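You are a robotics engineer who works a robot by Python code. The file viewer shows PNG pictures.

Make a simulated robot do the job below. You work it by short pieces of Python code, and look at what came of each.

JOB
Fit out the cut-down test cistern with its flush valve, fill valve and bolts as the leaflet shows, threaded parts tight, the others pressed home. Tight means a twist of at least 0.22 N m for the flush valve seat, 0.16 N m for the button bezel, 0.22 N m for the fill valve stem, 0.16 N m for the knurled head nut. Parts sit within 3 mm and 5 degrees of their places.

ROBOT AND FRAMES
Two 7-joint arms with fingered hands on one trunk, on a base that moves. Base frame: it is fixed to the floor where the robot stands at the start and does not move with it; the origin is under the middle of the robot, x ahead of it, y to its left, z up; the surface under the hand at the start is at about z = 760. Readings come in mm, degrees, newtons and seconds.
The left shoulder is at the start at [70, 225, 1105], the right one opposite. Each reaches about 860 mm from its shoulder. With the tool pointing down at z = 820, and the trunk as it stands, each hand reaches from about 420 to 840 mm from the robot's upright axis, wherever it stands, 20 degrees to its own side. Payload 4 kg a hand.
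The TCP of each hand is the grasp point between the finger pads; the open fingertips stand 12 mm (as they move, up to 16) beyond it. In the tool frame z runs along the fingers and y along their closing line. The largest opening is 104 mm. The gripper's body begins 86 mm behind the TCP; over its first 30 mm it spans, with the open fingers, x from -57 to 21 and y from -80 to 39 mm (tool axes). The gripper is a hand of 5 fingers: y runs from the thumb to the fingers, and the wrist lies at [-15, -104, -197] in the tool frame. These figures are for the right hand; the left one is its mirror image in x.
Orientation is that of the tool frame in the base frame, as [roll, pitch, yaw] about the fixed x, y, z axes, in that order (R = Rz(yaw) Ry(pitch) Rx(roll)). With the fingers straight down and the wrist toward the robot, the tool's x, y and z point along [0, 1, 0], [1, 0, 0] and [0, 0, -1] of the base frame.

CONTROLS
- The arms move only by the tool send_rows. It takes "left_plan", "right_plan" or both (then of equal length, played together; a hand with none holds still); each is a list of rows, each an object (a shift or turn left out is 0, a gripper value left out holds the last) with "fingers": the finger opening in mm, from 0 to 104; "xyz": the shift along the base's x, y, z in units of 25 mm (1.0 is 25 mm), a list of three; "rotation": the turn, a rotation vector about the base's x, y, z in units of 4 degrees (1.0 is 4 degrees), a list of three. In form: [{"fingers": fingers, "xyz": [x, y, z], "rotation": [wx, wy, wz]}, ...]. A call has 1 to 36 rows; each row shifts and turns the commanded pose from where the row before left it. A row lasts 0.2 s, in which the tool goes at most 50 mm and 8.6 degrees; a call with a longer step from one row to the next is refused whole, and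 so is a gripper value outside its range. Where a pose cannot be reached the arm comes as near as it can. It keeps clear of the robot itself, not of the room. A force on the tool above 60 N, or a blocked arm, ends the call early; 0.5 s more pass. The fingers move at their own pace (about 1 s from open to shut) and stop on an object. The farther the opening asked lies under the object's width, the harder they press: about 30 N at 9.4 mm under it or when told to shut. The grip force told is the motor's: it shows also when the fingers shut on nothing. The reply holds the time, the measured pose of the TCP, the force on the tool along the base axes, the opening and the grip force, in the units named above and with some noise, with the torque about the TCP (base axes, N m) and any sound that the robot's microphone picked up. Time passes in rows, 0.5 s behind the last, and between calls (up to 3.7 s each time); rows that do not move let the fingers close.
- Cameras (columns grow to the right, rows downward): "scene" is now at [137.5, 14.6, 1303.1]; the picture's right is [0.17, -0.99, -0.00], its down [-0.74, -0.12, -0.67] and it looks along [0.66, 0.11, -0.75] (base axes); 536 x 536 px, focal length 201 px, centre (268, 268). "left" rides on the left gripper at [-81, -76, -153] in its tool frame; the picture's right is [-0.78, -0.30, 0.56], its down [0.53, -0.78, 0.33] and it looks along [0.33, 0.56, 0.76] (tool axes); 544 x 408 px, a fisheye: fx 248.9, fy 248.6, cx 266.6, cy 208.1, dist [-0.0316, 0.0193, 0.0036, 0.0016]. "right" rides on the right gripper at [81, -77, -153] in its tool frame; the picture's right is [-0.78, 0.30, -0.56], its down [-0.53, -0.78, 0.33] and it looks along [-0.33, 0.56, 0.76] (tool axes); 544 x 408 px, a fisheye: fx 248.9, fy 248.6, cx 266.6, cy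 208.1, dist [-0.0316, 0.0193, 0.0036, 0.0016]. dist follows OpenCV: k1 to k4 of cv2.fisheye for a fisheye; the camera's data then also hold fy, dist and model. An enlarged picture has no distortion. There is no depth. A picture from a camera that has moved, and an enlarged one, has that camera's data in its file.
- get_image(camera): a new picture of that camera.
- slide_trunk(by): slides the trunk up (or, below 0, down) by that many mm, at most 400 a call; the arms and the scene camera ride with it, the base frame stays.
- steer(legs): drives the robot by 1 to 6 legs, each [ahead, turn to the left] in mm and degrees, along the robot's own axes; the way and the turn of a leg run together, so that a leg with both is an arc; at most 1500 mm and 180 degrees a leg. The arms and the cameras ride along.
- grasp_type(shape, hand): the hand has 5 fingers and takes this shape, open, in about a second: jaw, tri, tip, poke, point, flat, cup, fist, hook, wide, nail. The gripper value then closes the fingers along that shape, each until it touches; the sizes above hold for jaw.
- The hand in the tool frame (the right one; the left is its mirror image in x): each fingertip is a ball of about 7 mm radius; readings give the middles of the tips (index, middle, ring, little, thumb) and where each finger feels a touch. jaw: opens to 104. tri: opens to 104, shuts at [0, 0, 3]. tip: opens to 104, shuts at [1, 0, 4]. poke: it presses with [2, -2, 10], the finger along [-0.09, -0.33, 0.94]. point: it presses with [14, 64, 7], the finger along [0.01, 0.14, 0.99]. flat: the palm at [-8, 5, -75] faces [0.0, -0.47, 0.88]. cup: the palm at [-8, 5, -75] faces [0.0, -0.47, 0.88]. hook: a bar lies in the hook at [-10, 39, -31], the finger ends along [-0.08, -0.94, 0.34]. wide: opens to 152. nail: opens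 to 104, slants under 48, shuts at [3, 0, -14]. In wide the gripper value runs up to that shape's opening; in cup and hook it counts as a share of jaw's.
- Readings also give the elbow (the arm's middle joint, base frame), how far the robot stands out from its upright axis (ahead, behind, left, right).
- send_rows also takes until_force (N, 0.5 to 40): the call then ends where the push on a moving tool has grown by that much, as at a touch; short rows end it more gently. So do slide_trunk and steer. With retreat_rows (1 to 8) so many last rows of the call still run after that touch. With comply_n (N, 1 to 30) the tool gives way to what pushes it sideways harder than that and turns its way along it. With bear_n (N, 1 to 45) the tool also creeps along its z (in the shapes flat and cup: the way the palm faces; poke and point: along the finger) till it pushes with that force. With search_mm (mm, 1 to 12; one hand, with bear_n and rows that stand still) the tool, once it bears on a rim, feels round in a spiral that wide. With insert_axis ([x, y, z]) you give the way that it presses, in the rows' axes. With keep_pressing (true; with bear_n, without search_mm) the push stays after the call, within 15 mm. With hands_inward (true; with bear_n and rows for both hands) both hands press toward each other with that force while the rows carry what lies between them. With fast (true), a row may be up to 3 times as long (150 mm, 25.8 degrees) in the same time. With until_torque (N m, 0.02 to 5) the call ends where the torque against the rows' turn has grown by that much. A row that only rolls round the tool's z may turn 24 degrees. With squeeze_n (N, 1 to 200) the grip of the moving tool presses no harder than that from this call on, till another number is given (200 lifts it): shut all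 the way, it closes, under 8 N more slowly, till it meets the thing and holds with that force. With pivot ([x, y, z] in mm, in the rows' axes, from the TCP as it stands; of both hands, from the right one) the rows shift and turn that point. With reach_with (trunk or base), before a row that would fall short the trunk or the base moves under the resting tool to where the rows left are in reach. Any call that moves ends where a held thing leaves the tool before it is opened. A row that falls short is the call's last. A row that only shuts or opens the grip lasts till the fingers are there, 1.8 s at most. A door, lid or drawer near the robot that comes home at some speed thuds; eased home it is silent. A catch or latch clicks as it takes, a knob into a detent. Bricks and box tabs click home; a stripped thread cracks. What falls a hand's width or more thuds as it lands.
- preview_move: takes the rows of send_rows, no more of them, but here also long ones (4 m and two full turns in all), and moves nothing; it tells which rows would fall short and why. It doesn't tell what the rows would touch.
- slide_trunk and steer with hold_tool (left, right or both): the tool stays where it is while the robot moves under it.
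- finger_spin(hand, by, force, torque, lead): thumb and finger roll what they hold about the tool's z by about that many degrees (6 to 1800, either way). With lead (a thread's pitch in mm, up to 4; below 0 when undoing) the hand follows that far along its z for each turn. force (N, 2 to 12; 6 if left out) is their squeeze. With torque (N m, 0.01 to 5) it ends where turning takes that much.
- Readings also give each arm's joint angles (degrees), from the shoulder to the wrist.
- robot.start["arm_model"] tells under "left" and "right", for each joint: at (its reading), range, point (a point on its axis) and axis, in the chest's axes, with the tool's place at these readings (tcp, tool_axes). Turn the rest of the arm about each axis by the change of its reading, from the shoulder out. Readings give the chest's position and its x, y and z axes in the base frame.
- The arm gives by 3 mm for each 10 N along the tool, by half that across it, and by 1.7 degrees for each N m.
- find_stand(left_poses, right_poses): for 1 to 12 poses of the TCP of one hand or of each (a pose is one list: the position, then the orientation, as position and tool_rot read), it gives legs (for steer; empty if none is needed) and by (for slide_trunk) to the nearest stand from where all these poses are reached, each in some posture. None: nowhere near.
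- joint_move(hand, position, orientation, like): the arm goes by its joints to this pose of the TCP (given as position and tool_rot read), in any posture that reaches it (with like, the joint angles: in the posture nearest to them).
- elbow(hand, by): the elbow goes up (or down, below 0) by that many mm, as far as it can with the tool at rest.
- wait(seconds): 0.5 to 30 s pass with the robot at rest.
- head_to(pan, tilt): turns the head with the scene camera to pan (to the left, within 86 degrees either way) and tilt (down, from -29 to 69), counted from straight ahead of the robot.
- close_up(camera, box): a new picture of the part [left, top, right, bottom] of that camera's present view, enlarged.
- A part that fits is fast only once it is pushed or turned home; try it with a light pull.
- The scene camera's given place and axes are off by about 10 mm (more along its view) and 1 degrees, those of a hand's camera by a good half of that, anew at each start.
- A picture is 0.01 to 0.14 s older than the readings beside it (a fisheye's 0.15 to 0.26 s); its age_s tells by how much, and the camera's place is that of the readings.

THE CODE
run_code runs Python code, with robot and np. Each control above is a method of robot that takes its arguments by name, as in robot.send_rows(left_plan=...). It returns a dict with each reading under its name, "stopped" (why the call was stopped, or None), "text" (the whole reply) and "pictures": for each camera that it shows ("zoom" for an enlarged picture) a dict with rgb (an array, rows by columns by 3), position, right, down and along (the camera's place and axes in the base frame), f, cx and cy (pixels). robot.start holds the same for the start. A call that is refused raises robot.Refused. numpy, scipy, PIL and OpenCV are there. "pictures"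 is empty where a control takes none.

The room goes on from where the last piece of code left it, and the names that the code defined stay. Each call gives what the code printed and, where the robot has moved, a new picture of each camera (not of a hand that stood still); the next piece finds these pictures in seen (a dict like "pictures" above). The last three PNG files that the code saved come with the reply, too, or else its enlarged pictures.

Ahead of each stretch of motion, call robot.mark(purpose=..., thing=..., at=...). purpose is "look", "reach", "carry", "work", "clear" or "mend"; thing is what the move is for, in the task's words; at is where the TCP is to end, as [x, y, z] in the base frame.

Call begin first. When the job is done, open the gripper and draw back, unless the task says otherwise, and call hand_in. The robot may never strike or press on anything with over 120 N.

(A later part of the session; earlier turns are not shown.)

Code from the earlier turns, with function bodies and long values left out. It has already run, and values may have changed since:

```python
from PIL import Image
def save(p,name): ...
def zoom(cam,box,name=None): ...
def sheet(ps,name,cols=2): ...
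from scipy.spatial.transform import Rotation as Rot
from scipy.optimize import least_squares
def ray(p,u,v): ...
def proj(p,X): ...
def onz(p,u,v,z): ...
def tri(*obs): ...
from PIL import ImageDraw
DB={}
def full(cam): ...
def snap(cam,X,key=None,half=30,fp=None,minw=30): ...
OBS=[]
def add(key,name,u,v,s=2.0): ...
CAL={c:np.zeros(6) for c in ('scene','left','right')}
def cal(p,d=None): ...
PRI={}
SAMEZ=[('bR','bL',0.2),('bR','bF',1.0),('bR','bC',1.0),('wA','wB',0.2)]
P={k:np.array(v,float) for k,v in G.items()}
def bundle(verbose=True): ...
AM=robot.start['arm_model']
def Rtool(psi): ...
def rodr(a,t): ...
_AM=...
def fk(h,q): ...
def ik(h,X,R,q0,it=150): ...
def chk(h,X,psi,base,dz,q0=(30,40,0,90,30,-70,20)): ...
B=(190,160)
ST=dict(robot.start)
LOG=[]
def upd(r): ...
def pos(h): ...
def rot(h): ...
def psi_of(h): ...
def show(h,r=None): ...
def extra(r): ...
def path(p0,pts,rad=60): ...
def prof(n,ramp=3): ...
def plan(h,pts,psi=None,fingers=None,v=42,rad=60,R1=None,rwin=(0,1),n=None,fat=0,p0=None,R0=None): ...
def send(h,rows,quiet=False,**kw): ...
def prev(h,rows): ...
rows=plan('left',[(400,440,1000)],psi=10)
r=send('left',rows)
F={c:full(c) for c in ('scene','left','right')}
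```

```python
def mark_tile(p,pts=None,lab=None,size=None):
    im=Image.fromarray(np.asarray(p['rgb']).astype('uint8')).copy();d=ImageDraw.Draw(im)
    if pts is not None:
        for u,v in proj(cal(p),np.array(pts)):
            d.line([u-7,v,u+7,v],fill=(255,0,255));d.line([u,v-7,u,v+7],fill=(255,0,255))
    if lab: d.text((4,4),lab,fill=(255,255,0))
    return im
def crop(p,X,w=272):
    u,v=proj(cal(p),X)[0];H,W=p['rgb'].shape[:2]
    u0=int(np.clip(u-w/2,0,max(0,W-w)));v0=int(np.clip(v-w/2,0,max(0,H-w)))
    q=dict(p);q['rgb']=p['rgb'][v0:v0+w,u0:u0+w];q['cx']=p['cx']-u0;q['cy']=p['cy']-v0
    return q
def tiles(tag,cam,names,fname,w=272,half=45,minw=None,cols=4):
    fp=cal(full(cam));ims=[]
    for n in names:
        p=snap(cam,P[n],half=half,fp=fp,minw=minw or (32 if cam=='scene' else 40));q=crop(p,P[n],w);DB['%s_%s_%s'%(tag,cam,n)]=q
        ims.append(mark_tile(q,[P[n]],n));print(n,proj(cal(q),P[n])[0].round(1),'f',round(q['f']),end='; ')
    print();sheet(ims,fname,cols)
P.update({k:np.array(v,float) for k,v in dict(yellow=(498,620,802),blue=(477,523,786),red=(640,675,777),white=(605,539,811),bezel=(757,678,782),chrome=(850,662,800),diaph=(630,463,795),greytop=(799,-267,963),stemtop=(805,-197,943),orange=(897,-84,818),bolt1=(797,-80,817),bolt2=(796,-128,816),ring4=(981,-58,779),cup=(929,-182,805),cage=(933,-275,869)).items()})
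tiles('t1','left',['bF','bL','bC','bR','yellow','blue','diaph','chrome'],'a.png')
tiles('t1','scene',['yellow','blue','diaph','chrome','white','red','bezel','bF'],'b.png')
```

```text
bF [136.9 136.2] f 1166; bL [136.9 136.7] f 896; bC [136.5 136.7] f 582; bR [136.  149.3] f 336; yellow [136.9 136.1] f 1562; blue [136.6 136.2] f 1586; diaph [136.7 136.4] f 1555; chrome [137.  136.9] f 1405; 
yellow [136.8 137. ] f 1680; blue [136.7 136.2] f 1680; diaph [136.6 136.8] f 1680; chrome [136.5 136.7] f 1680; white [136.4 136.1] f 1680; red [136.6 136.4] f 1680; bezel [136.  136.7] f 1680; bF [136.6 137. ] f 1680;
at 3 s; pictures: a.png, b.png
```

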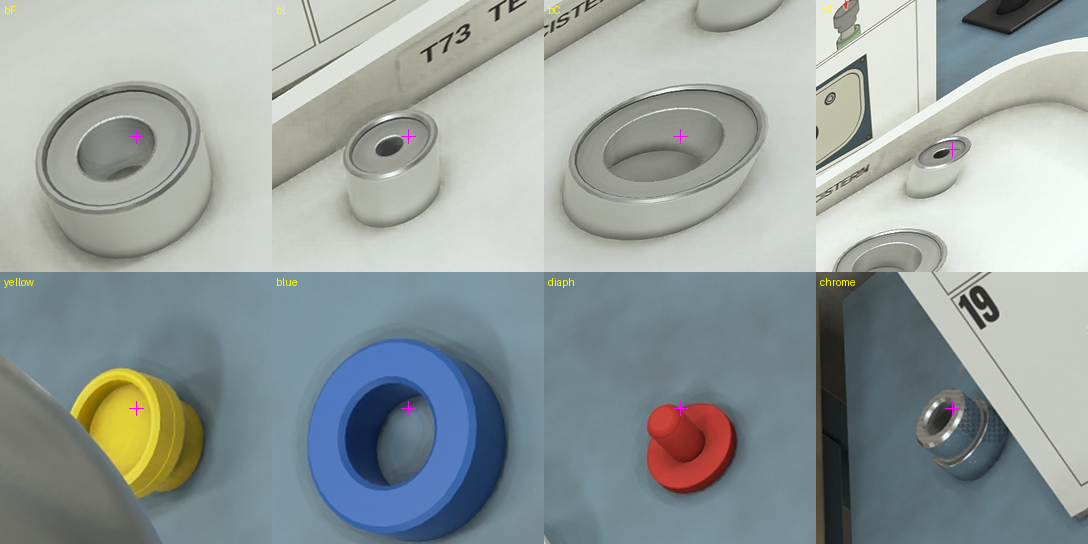

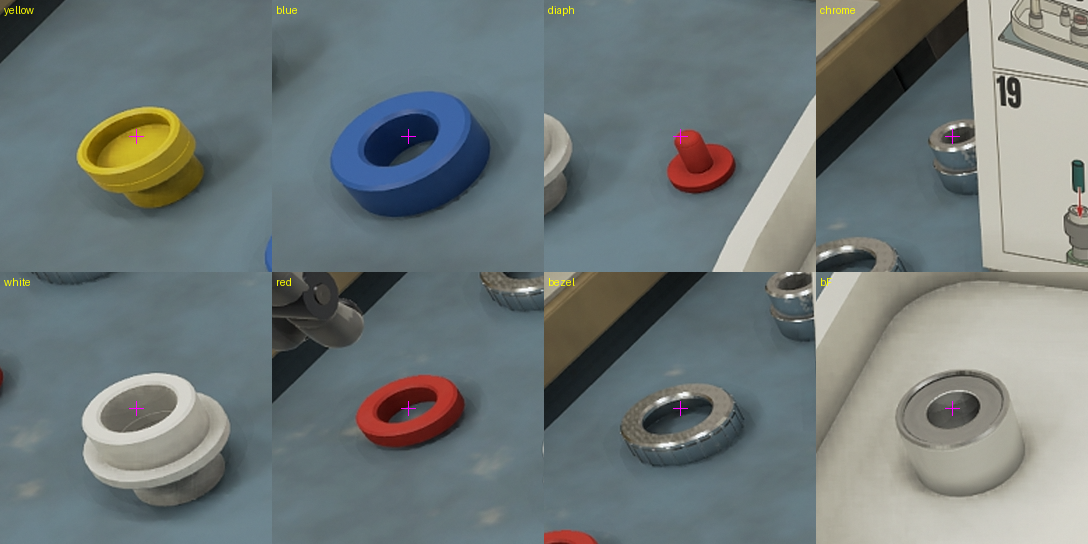

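```python
import time
for n,u,v in (('bF',117,148.5),('bL',116.5,146.5),('bC',119,144.5),('bR',125,153.5),('blue',115.5,161.5),('diaph',118,149),('chrome',125,145)): add('t1_left_'+n,n,u,v,1.5)
for n,u,v in (('blue',127,137.5),('diaph',142,136),('chrome',139,135),('bF',137,137)): add('t1_scene_'+n,n,u,v,1.5)
bundle()
from scipy.ndimage import map_coordinates, gaussian_filter
def circ(c,r,n=90,R=None):
    a=np.linspace(0,2*np.pi,n,endpoint=False);d=np.stack([np.cos(a),np.sin(a),0*a],1)
    if R is not None: d=d@R.T
    return np.array(c)+r*d
def draw(p,circles,lab=None,calib=True):
    im=Image.fromarray(np.asarray(p['rgb']).astype('uint8')).copy();d=ImageDraw.Draw(im);q=cal(p) if calib else p
    for i,(c,r) in enumerate(circles):
        col=[(255,0,255),(0,255,0),(255,255,0),(0,255,255),(255,120,0),(255,255,255)][i%6]
        for u,v in proj(q,circ(c,r,48)): d.rectangle([u-.5,v-.5,u+.5,v+.5],fill=col)
    if lab: d.text((4,4),lab,fill=(255,255,0))
    return im
def gradimg(p,s=1.2):
    im=np.asarray(p['rgb']).astype(float)
    return [gaussian_filter(im[...,k],s) for k in range(3)]
def rscan(p,c,rs,arc=None):
    q=cal(p);I=gradimg(p);out=[]
    for r in rs:
        a=proj(q,circ(c,r-.15));b=proj(q,circ(c,r+.15))
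        g=np.sqrt(sum((map_coordinates(i,[a[:,1],a[:,0]],order=1,mode='nearest')-map_coordinates(i,[b[:,1],b[:,0]],order=1,mode='nearest'))**2 for i in I))
        out.append(np.sqrt(g).mean())
    return np.array(out)
def fitc(p,c,r,dxy=2.0,dr=1.0,fixr=False,arc=None):
    "fit a level circle at the height of c to the picture's edges; arc = (from,to) degrees in the base frame"
    q=cal(p);I=gradimg(p);c=np.array(c,float)
    a=np.radians(np.linspace(*(arc or (0,360)),72,endpoint=False));D=np.stack([np.cos(a),np.sin(a),0*a],1)
    def score(x):
        cc=np.array([x[0],x[1],c[2]]);rr_=r if fixr else x[2]
        m=proj(q,cc+rr_*D);nn=proj(q,cc+(rr_+.1)*D)-m;nn/=np.linalg.norm(nn,axis=1)[:,None]
        A=m-nn;B_=m+nn
        g=np.sqrt(sum((map_coordinates(i,[A[:,1],A[:,0]],order=1,mode='nearest')-map_coordinates(i,[B_[:,1],B_[:,0]],order=1,mode='nearest'))**2 for i in I))
        return -np.sqrt(g+.5).mean()
    from scipy.optimize import minimize
    gr=[(score(x),x) for x in ((c[0]+i,c[1]+j,r+k) for i in np.arange(-dxy,dxy+.01,.5) for j in np.arange(-dxy,dxy+.01,.5) for k in ([0] if fixr else np.arange(-dr,dr+.01,.5)))]
    gr.sort(key=lambda t:t[0])
    best=min((minimize(score,x,method='Nelder-Mead',options=dict(initial_simplex=np.array(x)+np.vstack([np.zeros(3),.3*np.eye(3)]),xatol=.02,fatol=1e-3)) for _,x in gr[:3]),key=lambda s_:s_.fun)
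    return np.array([best.x[0],best.x[1],c[2]]),(r if fixr else best.x[2]),-best.fun
for k,n in (('t0_left_bR','bR'),('t0_left_bC','bC'),('t1_left_bF','bF'),('t0_right_wB','wB'),('t0_right_gask','gask')):
    rs=np.arange(2,40,.25);sc=rscan(DB[k],P[n],rs)
    print(n,[(float(rs[i]),round(float(sc[i]),1)) for i in range(1,len(rs)-1) if sc[i]>sc[i-1] and sc[i]>sc[i+1] and sc[i]>2.6])
```

```text
cost 7.7 nobs 35
scene [ 1.58  4.25 -9.02 -0.99 -0.22  0.14] sd [3.17 3.57 3.58 0.29 0.22 0.18]
left [-1.11  0.29  5.92  0.12 -0.02  0.64] sd [2.82 2.82 4.16 0.25 0.25 0.18]
right [ 0.34  0.47 -4.55 -0.07  0.02  0.31] sd [2.81 2.83 3.85 0.27 0.26 0.24]
bC [563.63 160.76 810.52] sd [3.86 3.08 4.22]
bF [567.93 321.68 810.51] sd [4.06 3.4  4.26]
bL [639.45 242.15 810.15] sd [4.14 3.36 4.25]
bR [639.98  81.23 810.17] sd [3.98 3.01 4.25]
blue [475.24 534.18 783.09] sd [4.29 4.24 5.22]
chrome [857.48 671.23 796.  ] sd [9.26 7.24 7.43]
diaph [638.31 473.75 784.7 ] sd [4.86 4.02 5.07]
gask [ 665.72 -149.84  772.41] sd [4.16 2.93 4.61]
green [ 476.9  -305.92  790.31] sd [3.48 2.94 5.14]
purple [ 558.   -282.57  776.22] sd [3.81 2.99 5.07]
teal [559.44 -74.24 798.65] sd [3.7  2.76 4.54]
wA [ 717.04 -241.22  771.74] sd [4.46 3.15 4.64]
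wB [ 442.12 -139.33  771.73] sd [3.36 2.63 4.64]
bR [(4.75, 7.9), (12.75, 7.6), (13.75, 6.1), (15.75, 4.2)]
bC [(20.75, 6.2), (31.25, 8.2), (32.5, 6.5)]
bF [(10.5, 3.7), (11.75, 3.0), (20.5, 4.4), (21.0, 4.1), (21.75, 3.8)]
wB [(4.75, 4.1), (5.5, 3.7), (11.0, 3.2), (12.0, 4.8)]
gask [(21.25, 3.0), (29.75, 3.1)]
at 3 s; pictures: none, as the robot has not moved
```

```python
robot.mark(purpose='reach',thing='first rubber bolt washer',at=[442,-139,772])
r=upd(robot.grasp_type(shape='tri',hand='right'));print(ST['right_fingertips'],ST['right_opening']);extra(r)
rows=plan('right',[(442,-150,900),(442,-139,825)],psi=10,fingers=44);print(len(rows));prev('right',rows)
```

```text
[[7.8, 57.8, 3.5], [-8.1, 59.8, 4.3], [-24.2, -6.8, -52.1], [-36.6, -9.0, -56.9], [-0.3, -60.2, 2.3]] 101.8
11
preview: every row is in reach
right fingertips at the last pose, as now bent (base frame): [[498.0, -121.0, 822.0], [502.0, -138.0, 821.0], [440.0, -164.0, 878.0], [440.0, -177.0, 883.0], [383.0, -149.0, 823.0]]
at 4 s; pictures: scene
```

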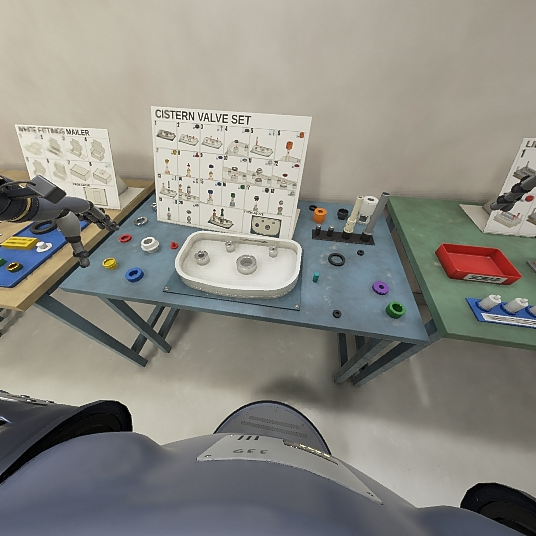

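```python
r=send('right',rows);print(ST['right_fingertips'],ST['right_joint angles'],ST['right_elbow'],ST['chest position'])
tiles('t2','right',['wB','teal','gask','bR','bC','purple','wA'],'a.png')
```

```text
right t 6.3 pos [ 443.5 -138.1  826.8] rot [-179.9, 0.2, 100.0] F [0.7, 0.0, 0.2] T [-0.02, 0.02, 0.03] open 44.0 grip 0.1 | stop: None
   > right joints allow a turn about the tool's z of: [10.0, -50.0]
[[9.2, 29.6, 4.2], [-8.2, 28.9, 3.9], [-23.7, -7.0, -54.3], [-35.7, -8.1, -61.1], [0.4, -29.8, 3.2]] [-62.4, 143.6, 39.7, 133.3, 37.7, -54.0, 108.3] [320.4, -413.2, 1219.8] [0.1, 0.1, 1105.0]
wB [136.4 136.8] f 1530; teal [136.2 136.8] f 1489; gask [136.9 136.3] f 1472; bR [136.4 136.1] f 890; bC [136.5 136.4] f 684; purple [136.6 136.9] f 1352; wA [136.  136.8] f 1364;
at 6 s; pictures: scene, right, a.png
```

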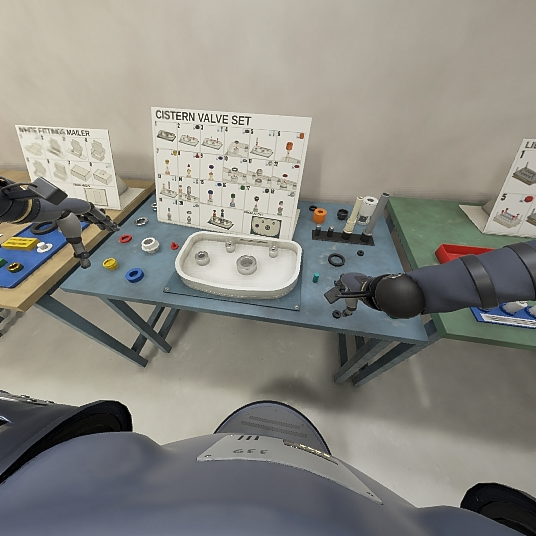

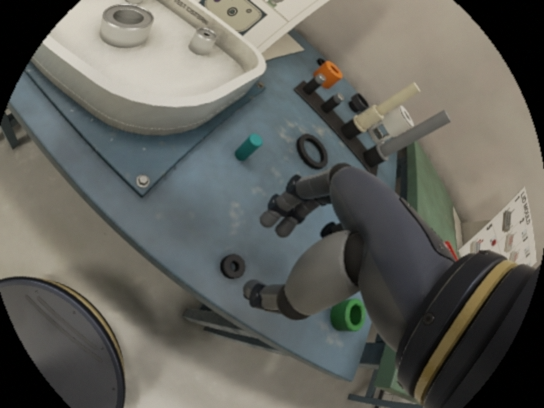

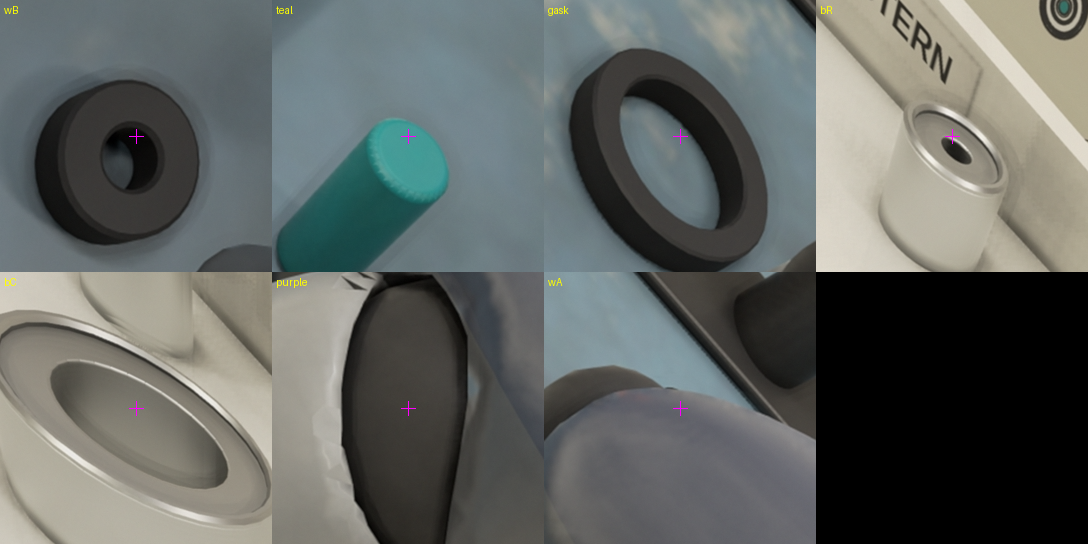

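```python
for n,u,v in (('wB',131,158),('teal',137,160),('gask',138,153),('bR',140,150.5),('bC',139,152)): add('t2_right_'+n,n,u,v,2)
bundle()
p=DB['t2_right_wB']
c,r_,sc=fitc(p,P['wB'],12);print(c,r_,sc)
c2,r2,sc=fitc(p,P['wB'],5.2);print(c2,r2,sc)
zs=np.arange(-12,-4,.25);q=cal(p);I=gradimg(p)
sheet([draw(p,[(c,r_),(c2,r2),(c-[0,0,9],r_)])],'a.png',1)
prev('right',plan('right',[(442,-139,772)],v=20))
```

```text
cost 11.0 nobs 40
scene [ 1.86  5.61 -7.87 -1.   -0.12  0.06] sd [2.77 3.4  3.58 0.26 0.2  0.16]
left [0.79 0.29 6.63 0.07 0.08 0.62] sd [2.67 2.66 3.89 0.23 0.23 0.18]
right [ 1.28 -2.73 -4.87 -0.37  0.03 -0.01] sd [2.51 2.63 3.78 0.22 0.15 0.16]
bC [562.95 159.09 808.82] sd [3.34 2.81 3.72]
bF [567.3  319.86 808.7 ] sd [3.56 3.02 3.82]
bL [638.73 240.35 808.46] sd [3.55 3.04 3.76]
bR [639.4   79.56 808.51] sd [3.42 2.83 3.75]
blue [475.05 532.71 780.21] sd [3.77 3.79 4.77]
chrome [856.93 669.32 793.14] sd [7.89 6.08 6.56]
diaph [637.86 471.92 782.33] sd [4.22 3.52 4.55]
gask [ 665.07 -151.45  771.57] sd [3.49 2.84 3.81]
green [ 477.16 -307.9   788.54] sd [3.34 2.6  4.01]
purple [ 558.26 -284.41  774.61] sd [3.47 2.71 4.02]
teal [558.85 -75.79 797.76] sd [3.33 2.65 3.76]
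wA [ 716.71 -242.81  770.63] sd [3.64 2.97 3.76]
wB [ 441.73 -140.63  770.61] sd [3.13 2.51 3.75]
[ 441.5  -140.75  770.61] 11.974769964549061 5.311541282273083
[ 441.52 -140.75  770.61] 4.642673741180452 4.377862232339586
preview: right hand would fall short: row 3, 4 (row 3: joint 1, 2 at its end (1 is at the shoulder); short by 11.0 mm and 0.0 degrees; another posture of the arm reaches the last pose; with reach_with the robot looks for a place from which the rows are in reach)
right fingertips at the last pose, as now bent (base frame): [[468.0, -126.0, 767.0], [471.0, -143.0, 767.0], [438.0, -165.0, 826.0], [440.0, -176.0, 832.0], [412.0, -145.0, 768.0]]
at 6 s; pictures: scene, a.png
```

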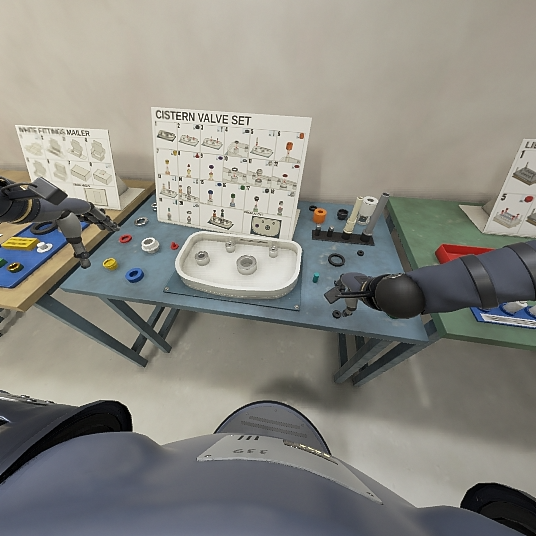

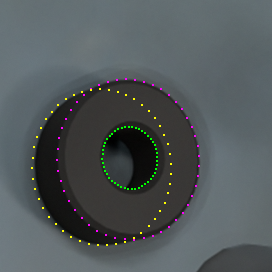

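```python
r=upd(robot.slide_trunk(by=-35));show('right');print(ST['chest position'])
rows=plan('right',[(440.6,-140.9,783),(440.6,-140.9,767)],psi=10,v=6,rad=4);print(len(rows))
print(robot.preview_move(right_plan=rows)['text'][:100])
```

```text
right t 7.4 pos [ 444.3 -137.8  792. ] rot [-179.9, 0.1, 100.0] F [0.9, -0.3, 0.1] T [0.0, 0.0, -0.04] open 44.0 grip 0.0 | stop: None
[-0.9, 0.2, 1068.1]
7
every row is in reach
right fingertips at the last pose, as now bent (base frame): [[467.0, -127.0,
at 7 s; pictures: scene, right, left
```

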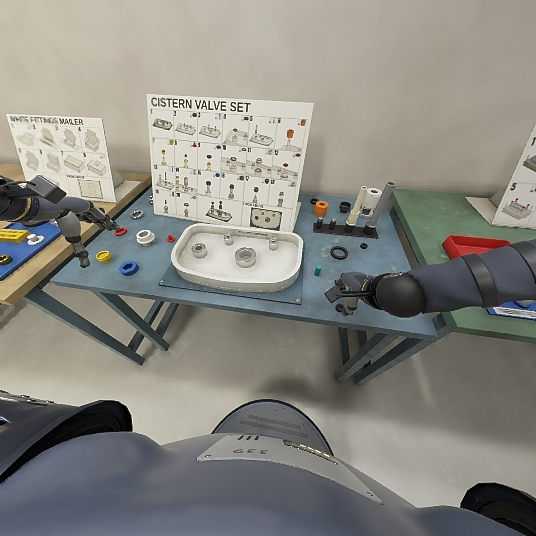

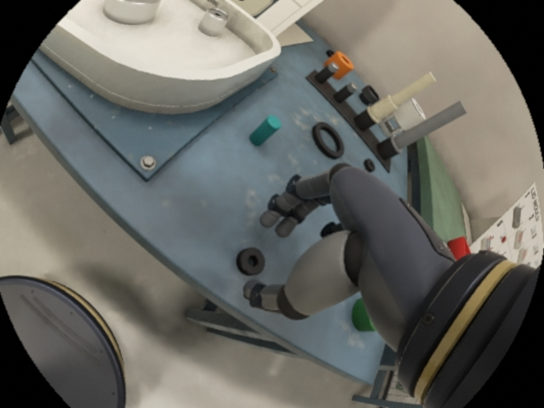

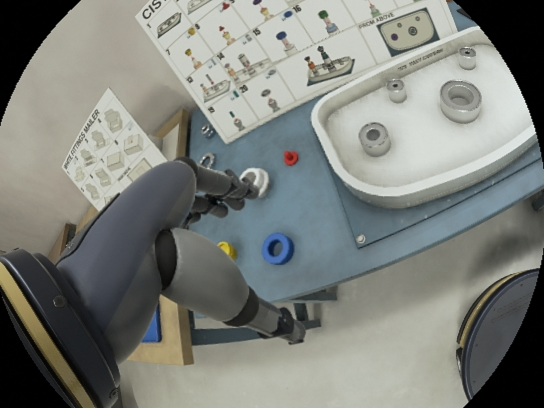

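```python
r=send('right',rows,until_force=2.5);print(ST['right_fingertips'])
tiles('t3','right',['wB'],'a.png',w=500,cols=1)
```

```text
right t 9.3 pos [ 439.6 -140.2  772.2] rot [-179.9, 0.1, 100.0] F [-0.1, 0.3, 0.2] T [0.01, -0.02, -0.01] open 44.5 grip 0.0 | stop: stopped in row 7 (right hand): the force on the tool changed by as much as was asked; the commanded pose now lies on the row's line, as far along as the tool got
   > right_touch: [-, -, -, -, [3.7, -33.7, 11.3]]
   > right joints allow a turn about the tool's z of: [10.0, -110.0]
   > stopped in row 7 (right hand): the force on the tool changed by as much as was asked; the commanded pose now lies on the row's line, as far along as the tool got
[[9.2, 29.6, 4.2], [-9.0, 29.2, 3.9], [-23.7, -7.0, -54.3], [-35.7, -8.1, -61.1], [0.4, -29.8, 3.2]]
wB [250.  250.5] f 1321;
at 9 s; pictures: scene, right, a.png
```

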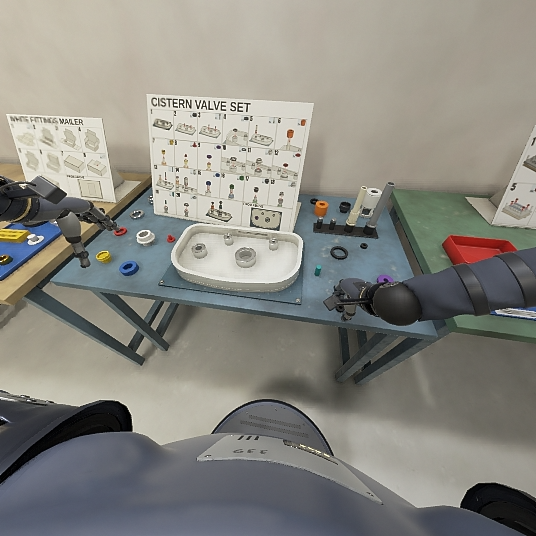

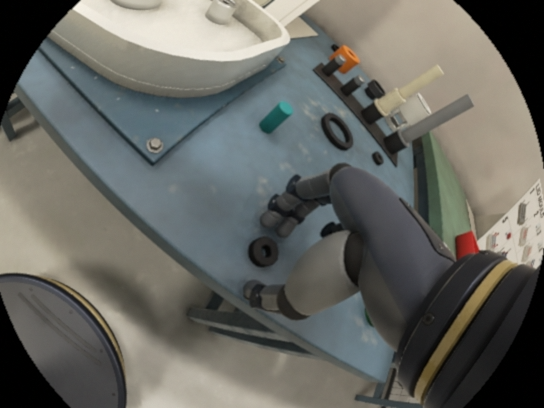

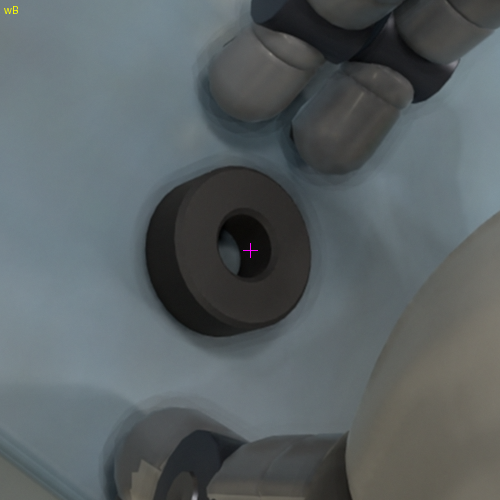

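```python
p=DB['t3_right_wB'];c,r_,sc=fitc(p,P['wB'],12);print(c,r_);u,v=proj(cal(p),c)[0];add('t3_right_wB','wB',u,v,2);print(u,v)
r=send('right',[{'fingers':0}],squeeze_n=12);print(ST['right_fingertips'])
tiles('t4','right',['wB'],'a.png',w=500,cols=1)
```

```text
[ 441.8  -139.48  770.61] 12.059616015244886
244.63492827553821 245.2978477429833
right t 10.0 pos [ 439.8 -141.8  773.1] rot [-179.8, 0.1, 100.0] F [-1.3, -0.9, 2.4] T [0.0, 0.03, 0.02] open 31.1 grip 0.1 | stop: None
   > left_mean force: [-0.12, 0.0, 0.04]
   > right_mean force: [-0.4, -0.02, 1.13]
   > right_touch: [-, -, -, -, [4.1, -27.2, 12.1]]
   > right joints allow a turn about the tool's z of: [10.0, -110.0]
[[8.4, 22.1, 4.0], [-8.4, 21.3, 4.5], [-23.7, -7.0, -54.3], [-35.7, -8.1, -61.1], [-0.2, -23.9, 3.6]]
wB [250.9 250.5] f 1320;
at 10 s; pictures: scene, right, a.png
```

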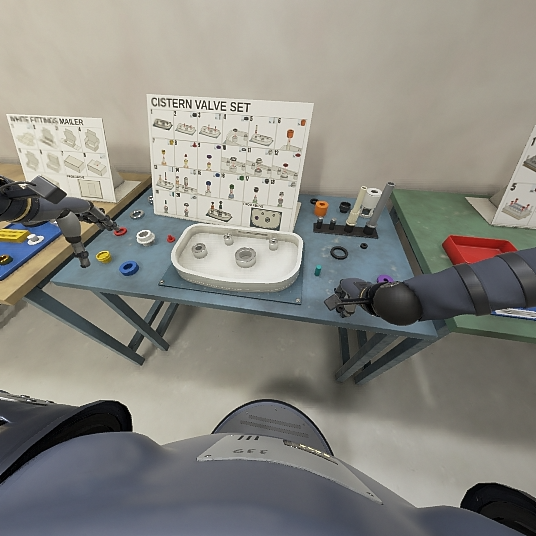

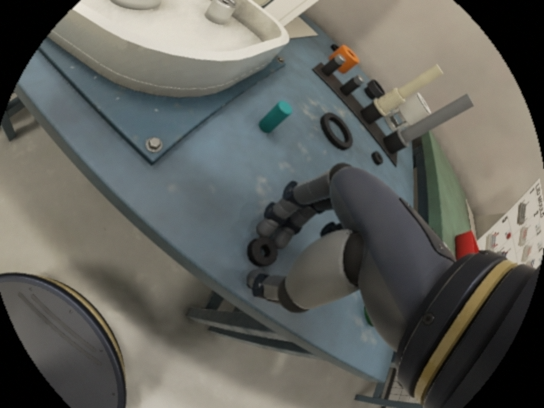

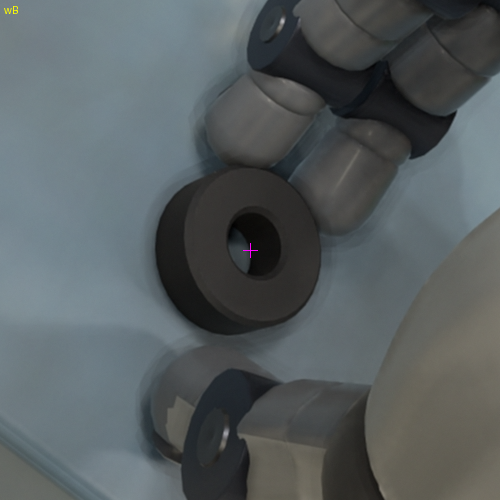

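```python
r=send('right',[{'fingers':0}]*3);print(ST['right_fingertips'])
tiles('t4','right',['wB'],'a.png',w=500,cols=1)
```

```text
right t 11.5 pos [ 440.  -141.9  773. ] rot [-179.9, 0.1, 100.0] F [-0.4, 0.2, 0.3] T [0.01, 0.0, 0.0] open 14.5 grip 12.4 | stop: None
   > left_mean force: [0.12, -0.11, -0.22]
   > right_mean force: [-0.66, -0.08, 1.4]
   > right_touch: [[8.1, 9.8, 3.7], [-5.6, 7.5, 3.9], -, -, [1.5, -10.9, 3.7]]
   > right joints allow a turn about the tool's z of: [10.0, -110.0]
[[9.4, 14.6, 4.2], [-8.3, 11.9, 3.8], [-24.4, -6.8, -61.2], [-36.6, -7.0, -66.7], [-0.3, -15.8, 3.1]]
wB [250.1 250.7] f 1320;
at 11 s; pictures: scene, right, a.png
```

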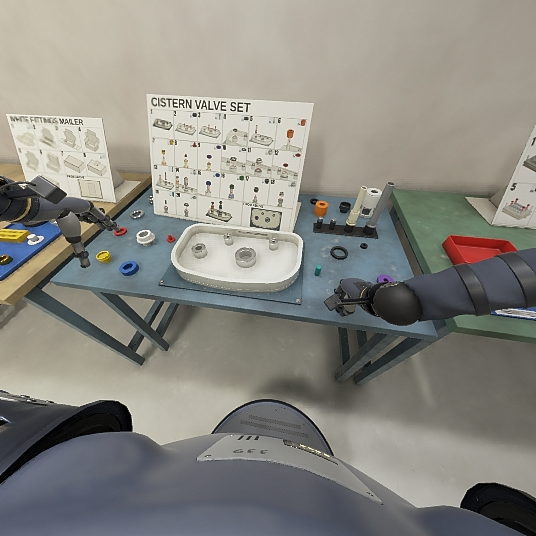

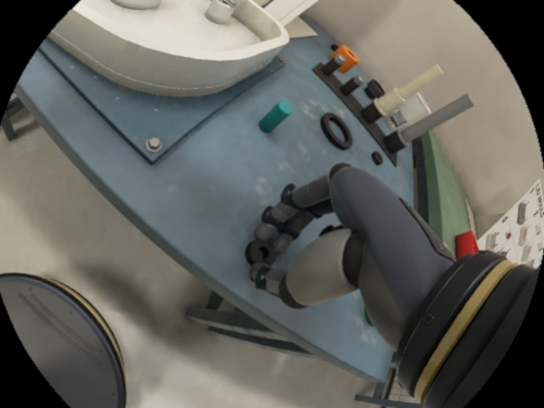

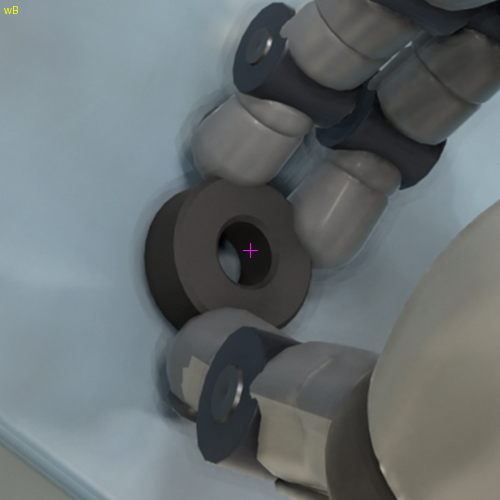

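```python
def totool(h,X): return (np.array(X)-pos(h))@rot(h)
def tobase(h,x): return pos(h)+rot(h)@np.array(x,float)
def touches(h):
    return [t for t in ST.get(h+'_touch',[]) if isinstance(t,(list,tuple,np.ndarray)) and len(t)==3]
print(ST['right_touch'])
def circ3(T):
    T=np.array(T)[:,:2];A=np.c_[2*T,np.ones(len(T))];x=np.linalg.lstsq(A,(T**2).sum(1),rcond=None)[0];return x[:2],np.sqrt(x[2]+x[:2]@x[:2])
print('touch circle',circ3(touches('right')))
tp=np.array(ST['right_fingertips']);print('tips circle',circ3(tp[[0,1,4]]))
p=DB['t4_right_wB'];c,r_,sc=fitc(p,[441,-140,770],5.3);print(c,r_,totool('right',c))
off=np.array(ST['chest position'])
qa=np.array(ST['right_joint angles'])
q0,e,_=ik('right',np.array([440,-140,880])-off,Rtool(10),qa,it=30);print(q0,e)
q1,e,pts=ik('right',np.array([470,-100,920])-off,Rtool(25),(10,50,0,110,50,-70,10));print(q1,e,pts[3]+off)
for t in np.linspace(0,1,6):
    p_,R_,pts,_=fk('right',q0+(q1-q0)*t);print(p_+off,R_[:,2],pts[3]+off)
```

```text
[[8.1, 9.8, 3.7], [-5.6, 7.5, 3.9], None, None, [1.5, -10.9, 3.7]]
touch circle (array([2.68, 0.13]), np.float64(11.088671499203116))
tips circle (array([2.57, 0.03]), np.float64(16.090333977934755))
[ 441.2 -140.3  770. ] 4.70129079510886 [1.37 1.46 3.  ]
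[-47.75 138.24  45.11 136.34  59.18 -53.71  93.77] 4.1663044062319576e-13
[ 92.74  48.   -83.05 126.68  66.47 -74.58  56.73] 3.2364252637558507e-13 [ 304.24 -456.5  1081.96]
[ 440. -140.  880.] [-0. -0. -1.] [ 267.68 -433.81 1229.62]
[ 469.89 -310.27  934.23] [ 0.12 -0.05 -0.99] [ 144.52 -506.48 1223.57]
[ 453.75 -372.31  923.67] [ 0.13  0.1  -0.99] [  78.83 -547.67 1137.7 ]
[ 464.62 -312.47  894.6 ] [ 0.08  0.3  -0.95] [ 109.2  -551.76 1042.64]
[ 478.36 -191.15  900.29] [-0.02  0.3  -0.95] [ 208.68 -519.31 1014.01]
[ 470. -100.  920.] [-0. -0. -1.] [ 304.24 -456.5  1081.96]
at 11 s; pictures: none, as the robot has not moved
```

```python
TOBS=[]  # (picture key, point in base by the same readings, u, v, sigma px)
u,v=proj(cal(p),c)[0];TOBS.append(('t4_right_wB',tobase('right',[2.65,0.1,773-770.0]),u,v,5))
PRI['wB']=[(2,770,0.8)]
def bundle(verbose=True):
    names=sorted(set(o[0] for o in OBS))
    poses=sorted(set((o[1].split('_')[0],DB[o[1]]['cam']) for o in OBS))
    cams=['scene','left','right']
    def unpack(x):
        C={c:x[6*i:6*i+6] for i,c in enumerate(cams)}
        X={n:x[18+3*i:21+3*i] for i,n in enumerate(names)}
        o=18+3*len(names)
        E={k:x[o+6*i:o+6*i+6] for i,k in enumerate(poses)}
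        return C,X,E
    def res(x,rep=False):
        C,X,E=unpack(x);r=[]
        for n,k,u,v,s in OBS:
            p=DB[k];e=(proj(cal(p,C[p['cam']]+E[(k.split('_')[0],p['cam'])]),X[n])[0]-[u,v])
            if rep and np.abs(e).max()>2.5*s: print('  big',n,k,e)
            r+=list(e/s)
        for k,Xb,u,v,s in TOBS:
            p=DB[k];e=(proj(cal(p,C[p['cam']]),Xb)[0]-[u,v]);r+=list(e/s)
            if rep: print('  tool obs',k,e)
        r+=list(C['scene']/[6,6,10,.7,.7,.7])+list(C['left']/[3.5,3.5,5,.4,.4,.4])+list(C['right']/[3.5,3.5,5,.4,.4,.4])
        for k in poses: r+=list(E[k]/([.7,.7,.7,.05,.05,.05] if k[1]=='scene' else [.7,.7,.7,.1,.1,.1]))
        for a,b,s in SAMEZ:
            if a in X and b in X: r.append((X[a][2]-X[b][2])/s)
        for n in names:
            r+=list((X[n]-P[n])/200)
            for ax,v,s in PRI.get(n,[]): r.append((X[n][ax]-v)/s)
        return np.array(r)
    x0=np.concatenate([CAL[c] for c in cams]+[P[n] for n in names]+[np.zeros(6*len(poses))])
    so=least_squares(res,x0,loss='soft_l1',f_scale=2)
    C,X,E=unpack(so.x);sd=np.sqrt(np.diag(np.linalg.inv(so.jac.T@so.jac)))
    for c in cams: CAL[c]=C[c].copy()
    for n in names: P[n]=X[n].copy()
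    res(so.x,True)
    print('cost',round(so.cost,1),'nobs',len(OBS))
    for i,c in enumerate(cams): print(c,C[c],'sd',sd[6*i:6*i+6])
    for i,n in enumerate(names):
        if verbose is True or (verbose and n in verbose): print(n,X[n],'sd',sd[18+3*i:21+3*i].round(1))
bundle()
robot.mark(purpose='carry',thing='first rubber bolt washer',at=[639,240,822])
r=send('right',plan('right',[(440,-141,830),(440,-175,885)],v=30,rad=40));print(ST['right_joint angles'],ST['right_touch'])
off=np.array(ST['chest position']);q0=np.array(ST['right_joint angles'])
for X,seed in (((440,-200,890),(20,75,0,120,70,-70,30)),((430,-150,890),(20,70,-20,120,60,-70,30))):
    q1,e,pts=ik('right',np.array(X)-off,Rtool(20),seed,it=15);print(q1,e,pts[3]+off)
    for t in np.linspace(0,1,6):
        p_,R_,pts,_=fk('right',q0+(q1-q0)*t);print('  ',p_+off,R_[:,2],pts[3]+off)
```

```text
tool obs t4_right_wB [-1.05  0.29]
cost 10.3 nobs 41
scene [ 0.79  6.49 -8.31 -1.   -0.17  0.04] sd [2.46 3.05 2.03 0.26 0.2  0.17]
left [ 0.49  1.77  6.3  -0.    0.02  0.56] sd [1.94 2.04 1.77 0.23 0.22 0.2 ]
right [ 0.26 -1.84 -5.22 -0.26 -0.04  0.01] sd [0.86 1.07 1.65 0.23 0.16 0.17]
bC [561.62 160.44 808.88] sd [1.6 1.5 1.4]
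bF [565.66 321.1  808.83] sd [2.1 1.9 1.6]
bL [637.25 241.81 808.49] sd [1.9 1.8 1.4]
bR [638.21  81.05 808.52] sd [1.6 1.5 1.4]
blue [473.05 533.52 780.68] sd [2.8 3.1 3.5]
chrome [855.69 671.52 792.69] sd [7.7 5.9 5.6]
diaph [635.96 473.17 782.51] sd [3.1 2.6 3. ]
gask [ 664.39 -149.95  771.02] sd [1.5 1.3 1.2]
green [ 476.45 -306.69  787.93] sd [1.4 1.2 1.9]
purple [ 557.56 -283.09  774.03] sd [1.5 1.2 1.9]
teal [557.98 -74.4  797.29] sd [1.4 1.2 1.2]
wA [ 716.21 -241.35  769.96] sd [1.7 1.5 0.8]
wB [ 440.91 -139.36  769.94] sd [1.1 1.  0.8]
right t 13.4 pos [ 440.8 -174.8  884.4] rot [-179.9, 0.1, 100.0] F [0.5, 0.8, 0.1] T [0.01, 0.02, -0.01] open 14.1 grip 12.0 | stop: None
   > right_touch: [[7.7, 10.7, 4.8], [-6.4, 7.8, 3.6], -, -, [1.8, -10.6, 3.0]]
   > right joints allow a turn about the tool's z of: [60.0, -30.0]
[-39.7, 134.9, 35.6, 137.2, 59.9, -47.8, 89.6] [[7.7, 10.7, 4.8], [-6.4, 7.8, 3.6], None, None, [1.8, -10.6, 3.0]]
[ 43.45  54.91 -31.3  135.59  58.31 -91.67  38.62] 2.4799884365726024e-13 [ 218.01 -488.63  936.12]
   [ 439.53 -173.77  884.22] [-0. -0. -1.] [ 235.77 -450.11 1243.4 ]
   [ 456.52 -289.28  919.52] [ 0.09 -0.08 -0.99] [ 151.34 -509.83 1213.79]
   [ 441.81 -350.4   917.61] [ 0.09 -0.07 -0.99] [  97.48 -545.57 1142.2 ]
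   [ 431.81 -345.84  893.85] [ 0.04 -0.   -1.  ] [  92.32 -554.03 1052.66]
   [ 435.68 -286.98  878.84] [-0.    0.05 -1.  ] [ 137.59 -534.43  975.31]
   [ 440. -200.  890.] [-0. -0. -1.] [ 218.01 -488.63  936.12]
[  46.64   43.52  -35.9   137.57   51.62 -101.17   44.23] 3.87386127755781e-13 [ 260.29 -443.3   910.21]
   [ 439.53 -173.77  884.22] [-0. -0. -1.] [ 235.77 -450.11 1243.4 ]
   [ 454.62 -298.75  916.95] [ 0.1  -0.08 -0.99] [ 145.34 -516.34 1203.8 ]
   [ 436.13 -355.4   905.39] [ 0.08 -0.05 -1.  ] [  93.54 -550.75 1116.53]
   [ 427.34 -332.93  875.23] [ 0.03  0.04 -1.  ] [ 101.13 -549.21 1014.29]
   [ 432.25 -252.06  865.45] [-0.02  0.08 -1.  ] [ 165.19 -511.92  935.79]
   [ 430. -150.  890.] [-0. -0. -1.] [ 260.29 -443.3   910.21]
at 13 s; pictures: scene, right
```

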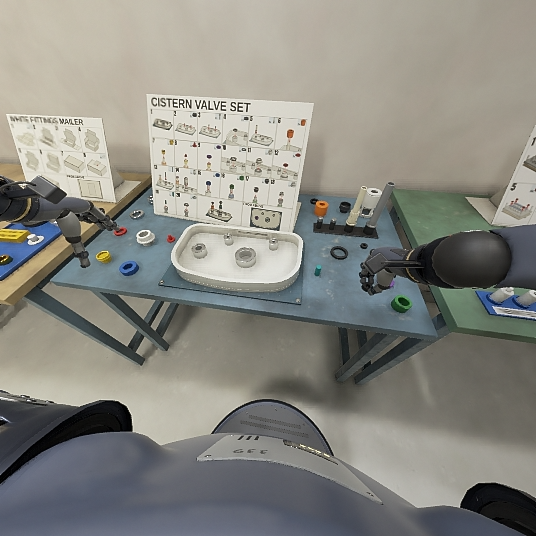

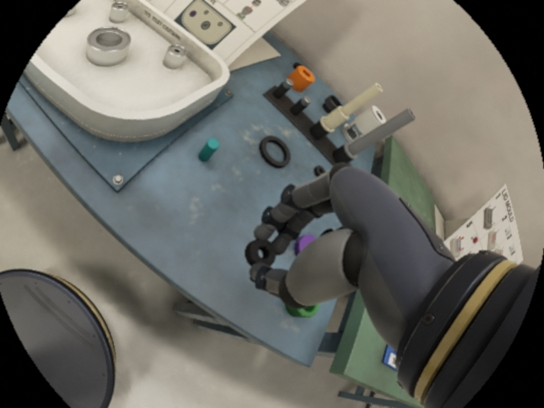

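```python
def eul(psi): return [180.0,0.0,90.0+psi]
try:
    r=upd(robot.joint_move(hand='right',position=[445,-170,895],orientation=eul(20),like=[45,55,-35,135,56,-90,40]));show('right');extra(r);print(ST['right_joint angles'],ST['right_elbow'])
except robot.Refused as e: print('refused',e)
```

```text
refused it found no way there; nothing moved
at 13 s; pictures: scene
```

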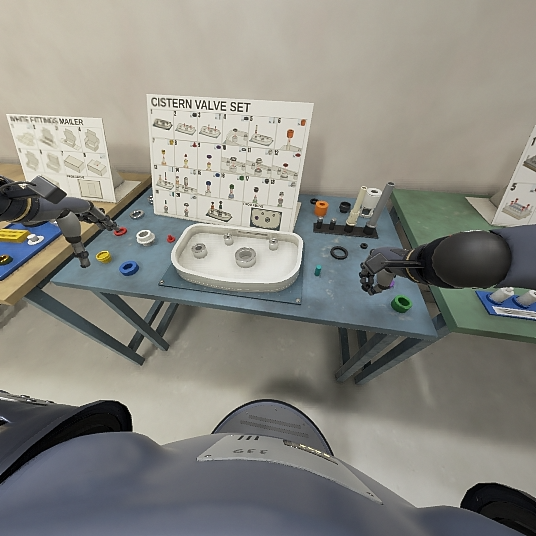

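```python
for X,psi in (((445,-215,900),15),((440,-260,905),10),((435,-310,910),10)):
    q1,e,pts=ik('right',np.array(X)-off,Rtool(psi),(15,78,0,125,70,-65,30),it=15);print(X,q1,e)
    try:
        r=upd(robot.joint_move(hand='right',position=list(X),orientation=eul(psi),like=[float(x) for x in q1]));show('right');extra(r);print(ST['right_joint angles'],ST['right_elbow']);break
    except robot.Refused as e: print('refused',e)
```

```text
(445, -215, 900) [ 44.94  56.24 -30.62 135.09  58.45 -93.56  42.  ] 2.8455432341644123e-13
refused it found no way there; nothing moved
(440, -260, 905) [ 39.46  64.84 -24.04 135.29  61.89 -89.68  42.23] 2.943491031627844e-13
refused it found no way there; nothing moved
(435, -310, 910) [ 25.81  76.45 -11.17 132.84  69.41 -79.3   35.66] 3.1388014694199603e-13
right t 16.2 pos [ 433.7 -309.9  909.4] rot [-180.0, 0.2, 100.0] F [0.7, 0.5, -0.6] T [0.0, 0.0, 0.02] open 13.8 grip 11.8 | stop: None
   > right_touch: [[7.5, 9.8, 3.6], [-5.8, 7.0, 4.4], -, -, [2.4, -11.1, 3.3]]
[26.2, 76.6, -11.7, 133.2, 69.2, -79.3, 36.1] [121.1, -545.4, 1005.4]
at 16 s; pictures: scene, right
```

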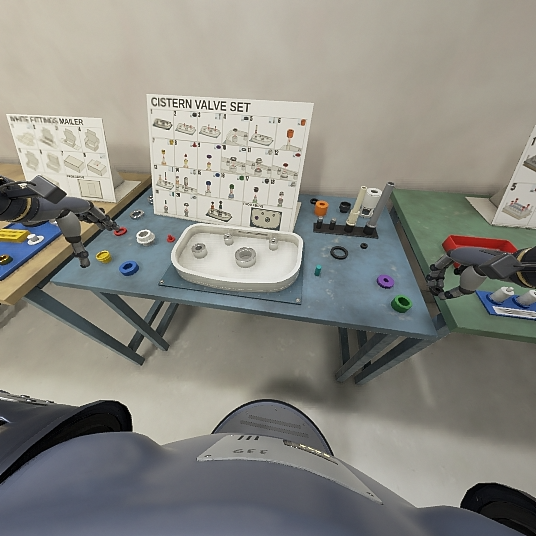

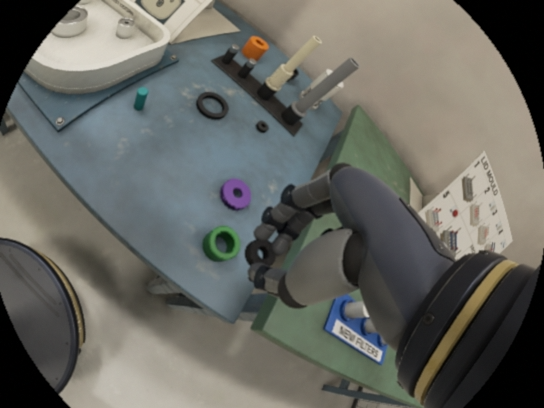

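```python
s=cal(F['scene']);l=cal(F['left'])   # t1 pictures
print('top-left',tri((s,151.5,106.5),(l,142.5,26)));print('bot-left',tri((s,158.5,221),(l,234,152)))
s0=cal(DB['t0_full_scene']);r0=cal(DB['t0_full_right']);l0=cal(DB['t0_full_left'])
print('bot-right',tri((s0,291,243),(r0,112,101),(l0,395,172)));print('top-right',tri((s0,312,117),(r0,182,-3)))
def drive(legs,x=0,y=0,h=0):
    out=[]
    for d,t in legs:
        for k in range(20):
            h+=t/40;x+=d/20*np.cos(np.radians(h));y+=d/20*np.sin(np.radians(h));h+=t/40;out.append((x,y,h))
    return np.array(out)
for legs in ([[40,45],[175,0],[40,-45]],[[60,55],[130,0],[70,-55]],[[50,50],[130,0],[80,-50]]):
    D=drive(legs);a=np.radians(D[:,2]);hx=D[:,0]+434*np.cos(a)+310*np.sin(a);hy=D[:,1]+434*np.sin(a)-310*np.cos(a);k=hx.argmax();print(legs,D[-1],hx[k],hy[k])
```

```text
top-left (array([ 991.91,  604.97, 1131.34]), [2.9, 2.9])
bot-left (array([797.49, 636.67, 748.95]), [1.9, 1.9])
bot-right (array([719.31,  22.77, 773.18]), [0.7, 2.4, 3.0])
top-right (array([ 791.85,  -14.9 , 1115.51]), [49.8, 49.8])
[[40, 45], [175, 0], [40, -45]] [195.77 153.58   0.  ] 701.1816632670508 108.51993114107728
[[60, 55], [130, 0], [70, -55]] [185.51 164.24   0.  ] 679.9403409089426 81.42967627466658
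[[50, 50], [130, 0], [80, -50]] [197.69 152.8    0.  ] 683.4597563010805 67.87021556952783
at 16 s; pictures: none, as the robot has not moved
```

```python
r=upd(robot.steer(legs=[[50,50],[130,0],[80,-50]]));show('right');show('left');extra(r);print(ST['robot x, y, heading'],ST['chest position'],ST['chest axes'])
tiles('t5','scene',['bF','bL','bC','bR','gask','teal','wA','blue'],'a.png',half=30)
```

```text
right t 22.2 pos [ 627.3 -165.8  909.4] rot [-179.9, 0.1, 99.0] F [-0.4, 0.7, 0.5] T [-0.04, -0.02, 0.02] open 14.7 grip 12.0 | stop: None
left t 22.2 pos [602.4 584.8 963.7] rot [179.9, 0.0, 99.3] F [-0.2, 0.2, 0.0] T [0.0, 0.01, -0.01] open 103.9 grip 0.0 | stop: None
   > right_touch: [[8.5, 10.3, 3.7], [-7.5, 8.2, 3.3], -, -, [1.4, -10.2, 2.7]]
[199.1, 147.5, -0.9] [198.8, 149.0, 1068.3] [[0.9999, -0.0159, -0.0003], [0.0159, 0.9999, 0.0], [0.0003, 0.0, 1.0]]
bF [136.1 137. ] f 1680; bL [136.3 136.5] f 1680; bC [136.7 136.3] f 1680; bR [137.  136.7] f 1680; gask [136.3 136. ] f 1680; teal [136.6 136.2] f 1680; wA [136.2 136.7] f 1680; blue [136.6 136.6] f 1680;
at 22 s; pictures: scene, right, left, a.png
```

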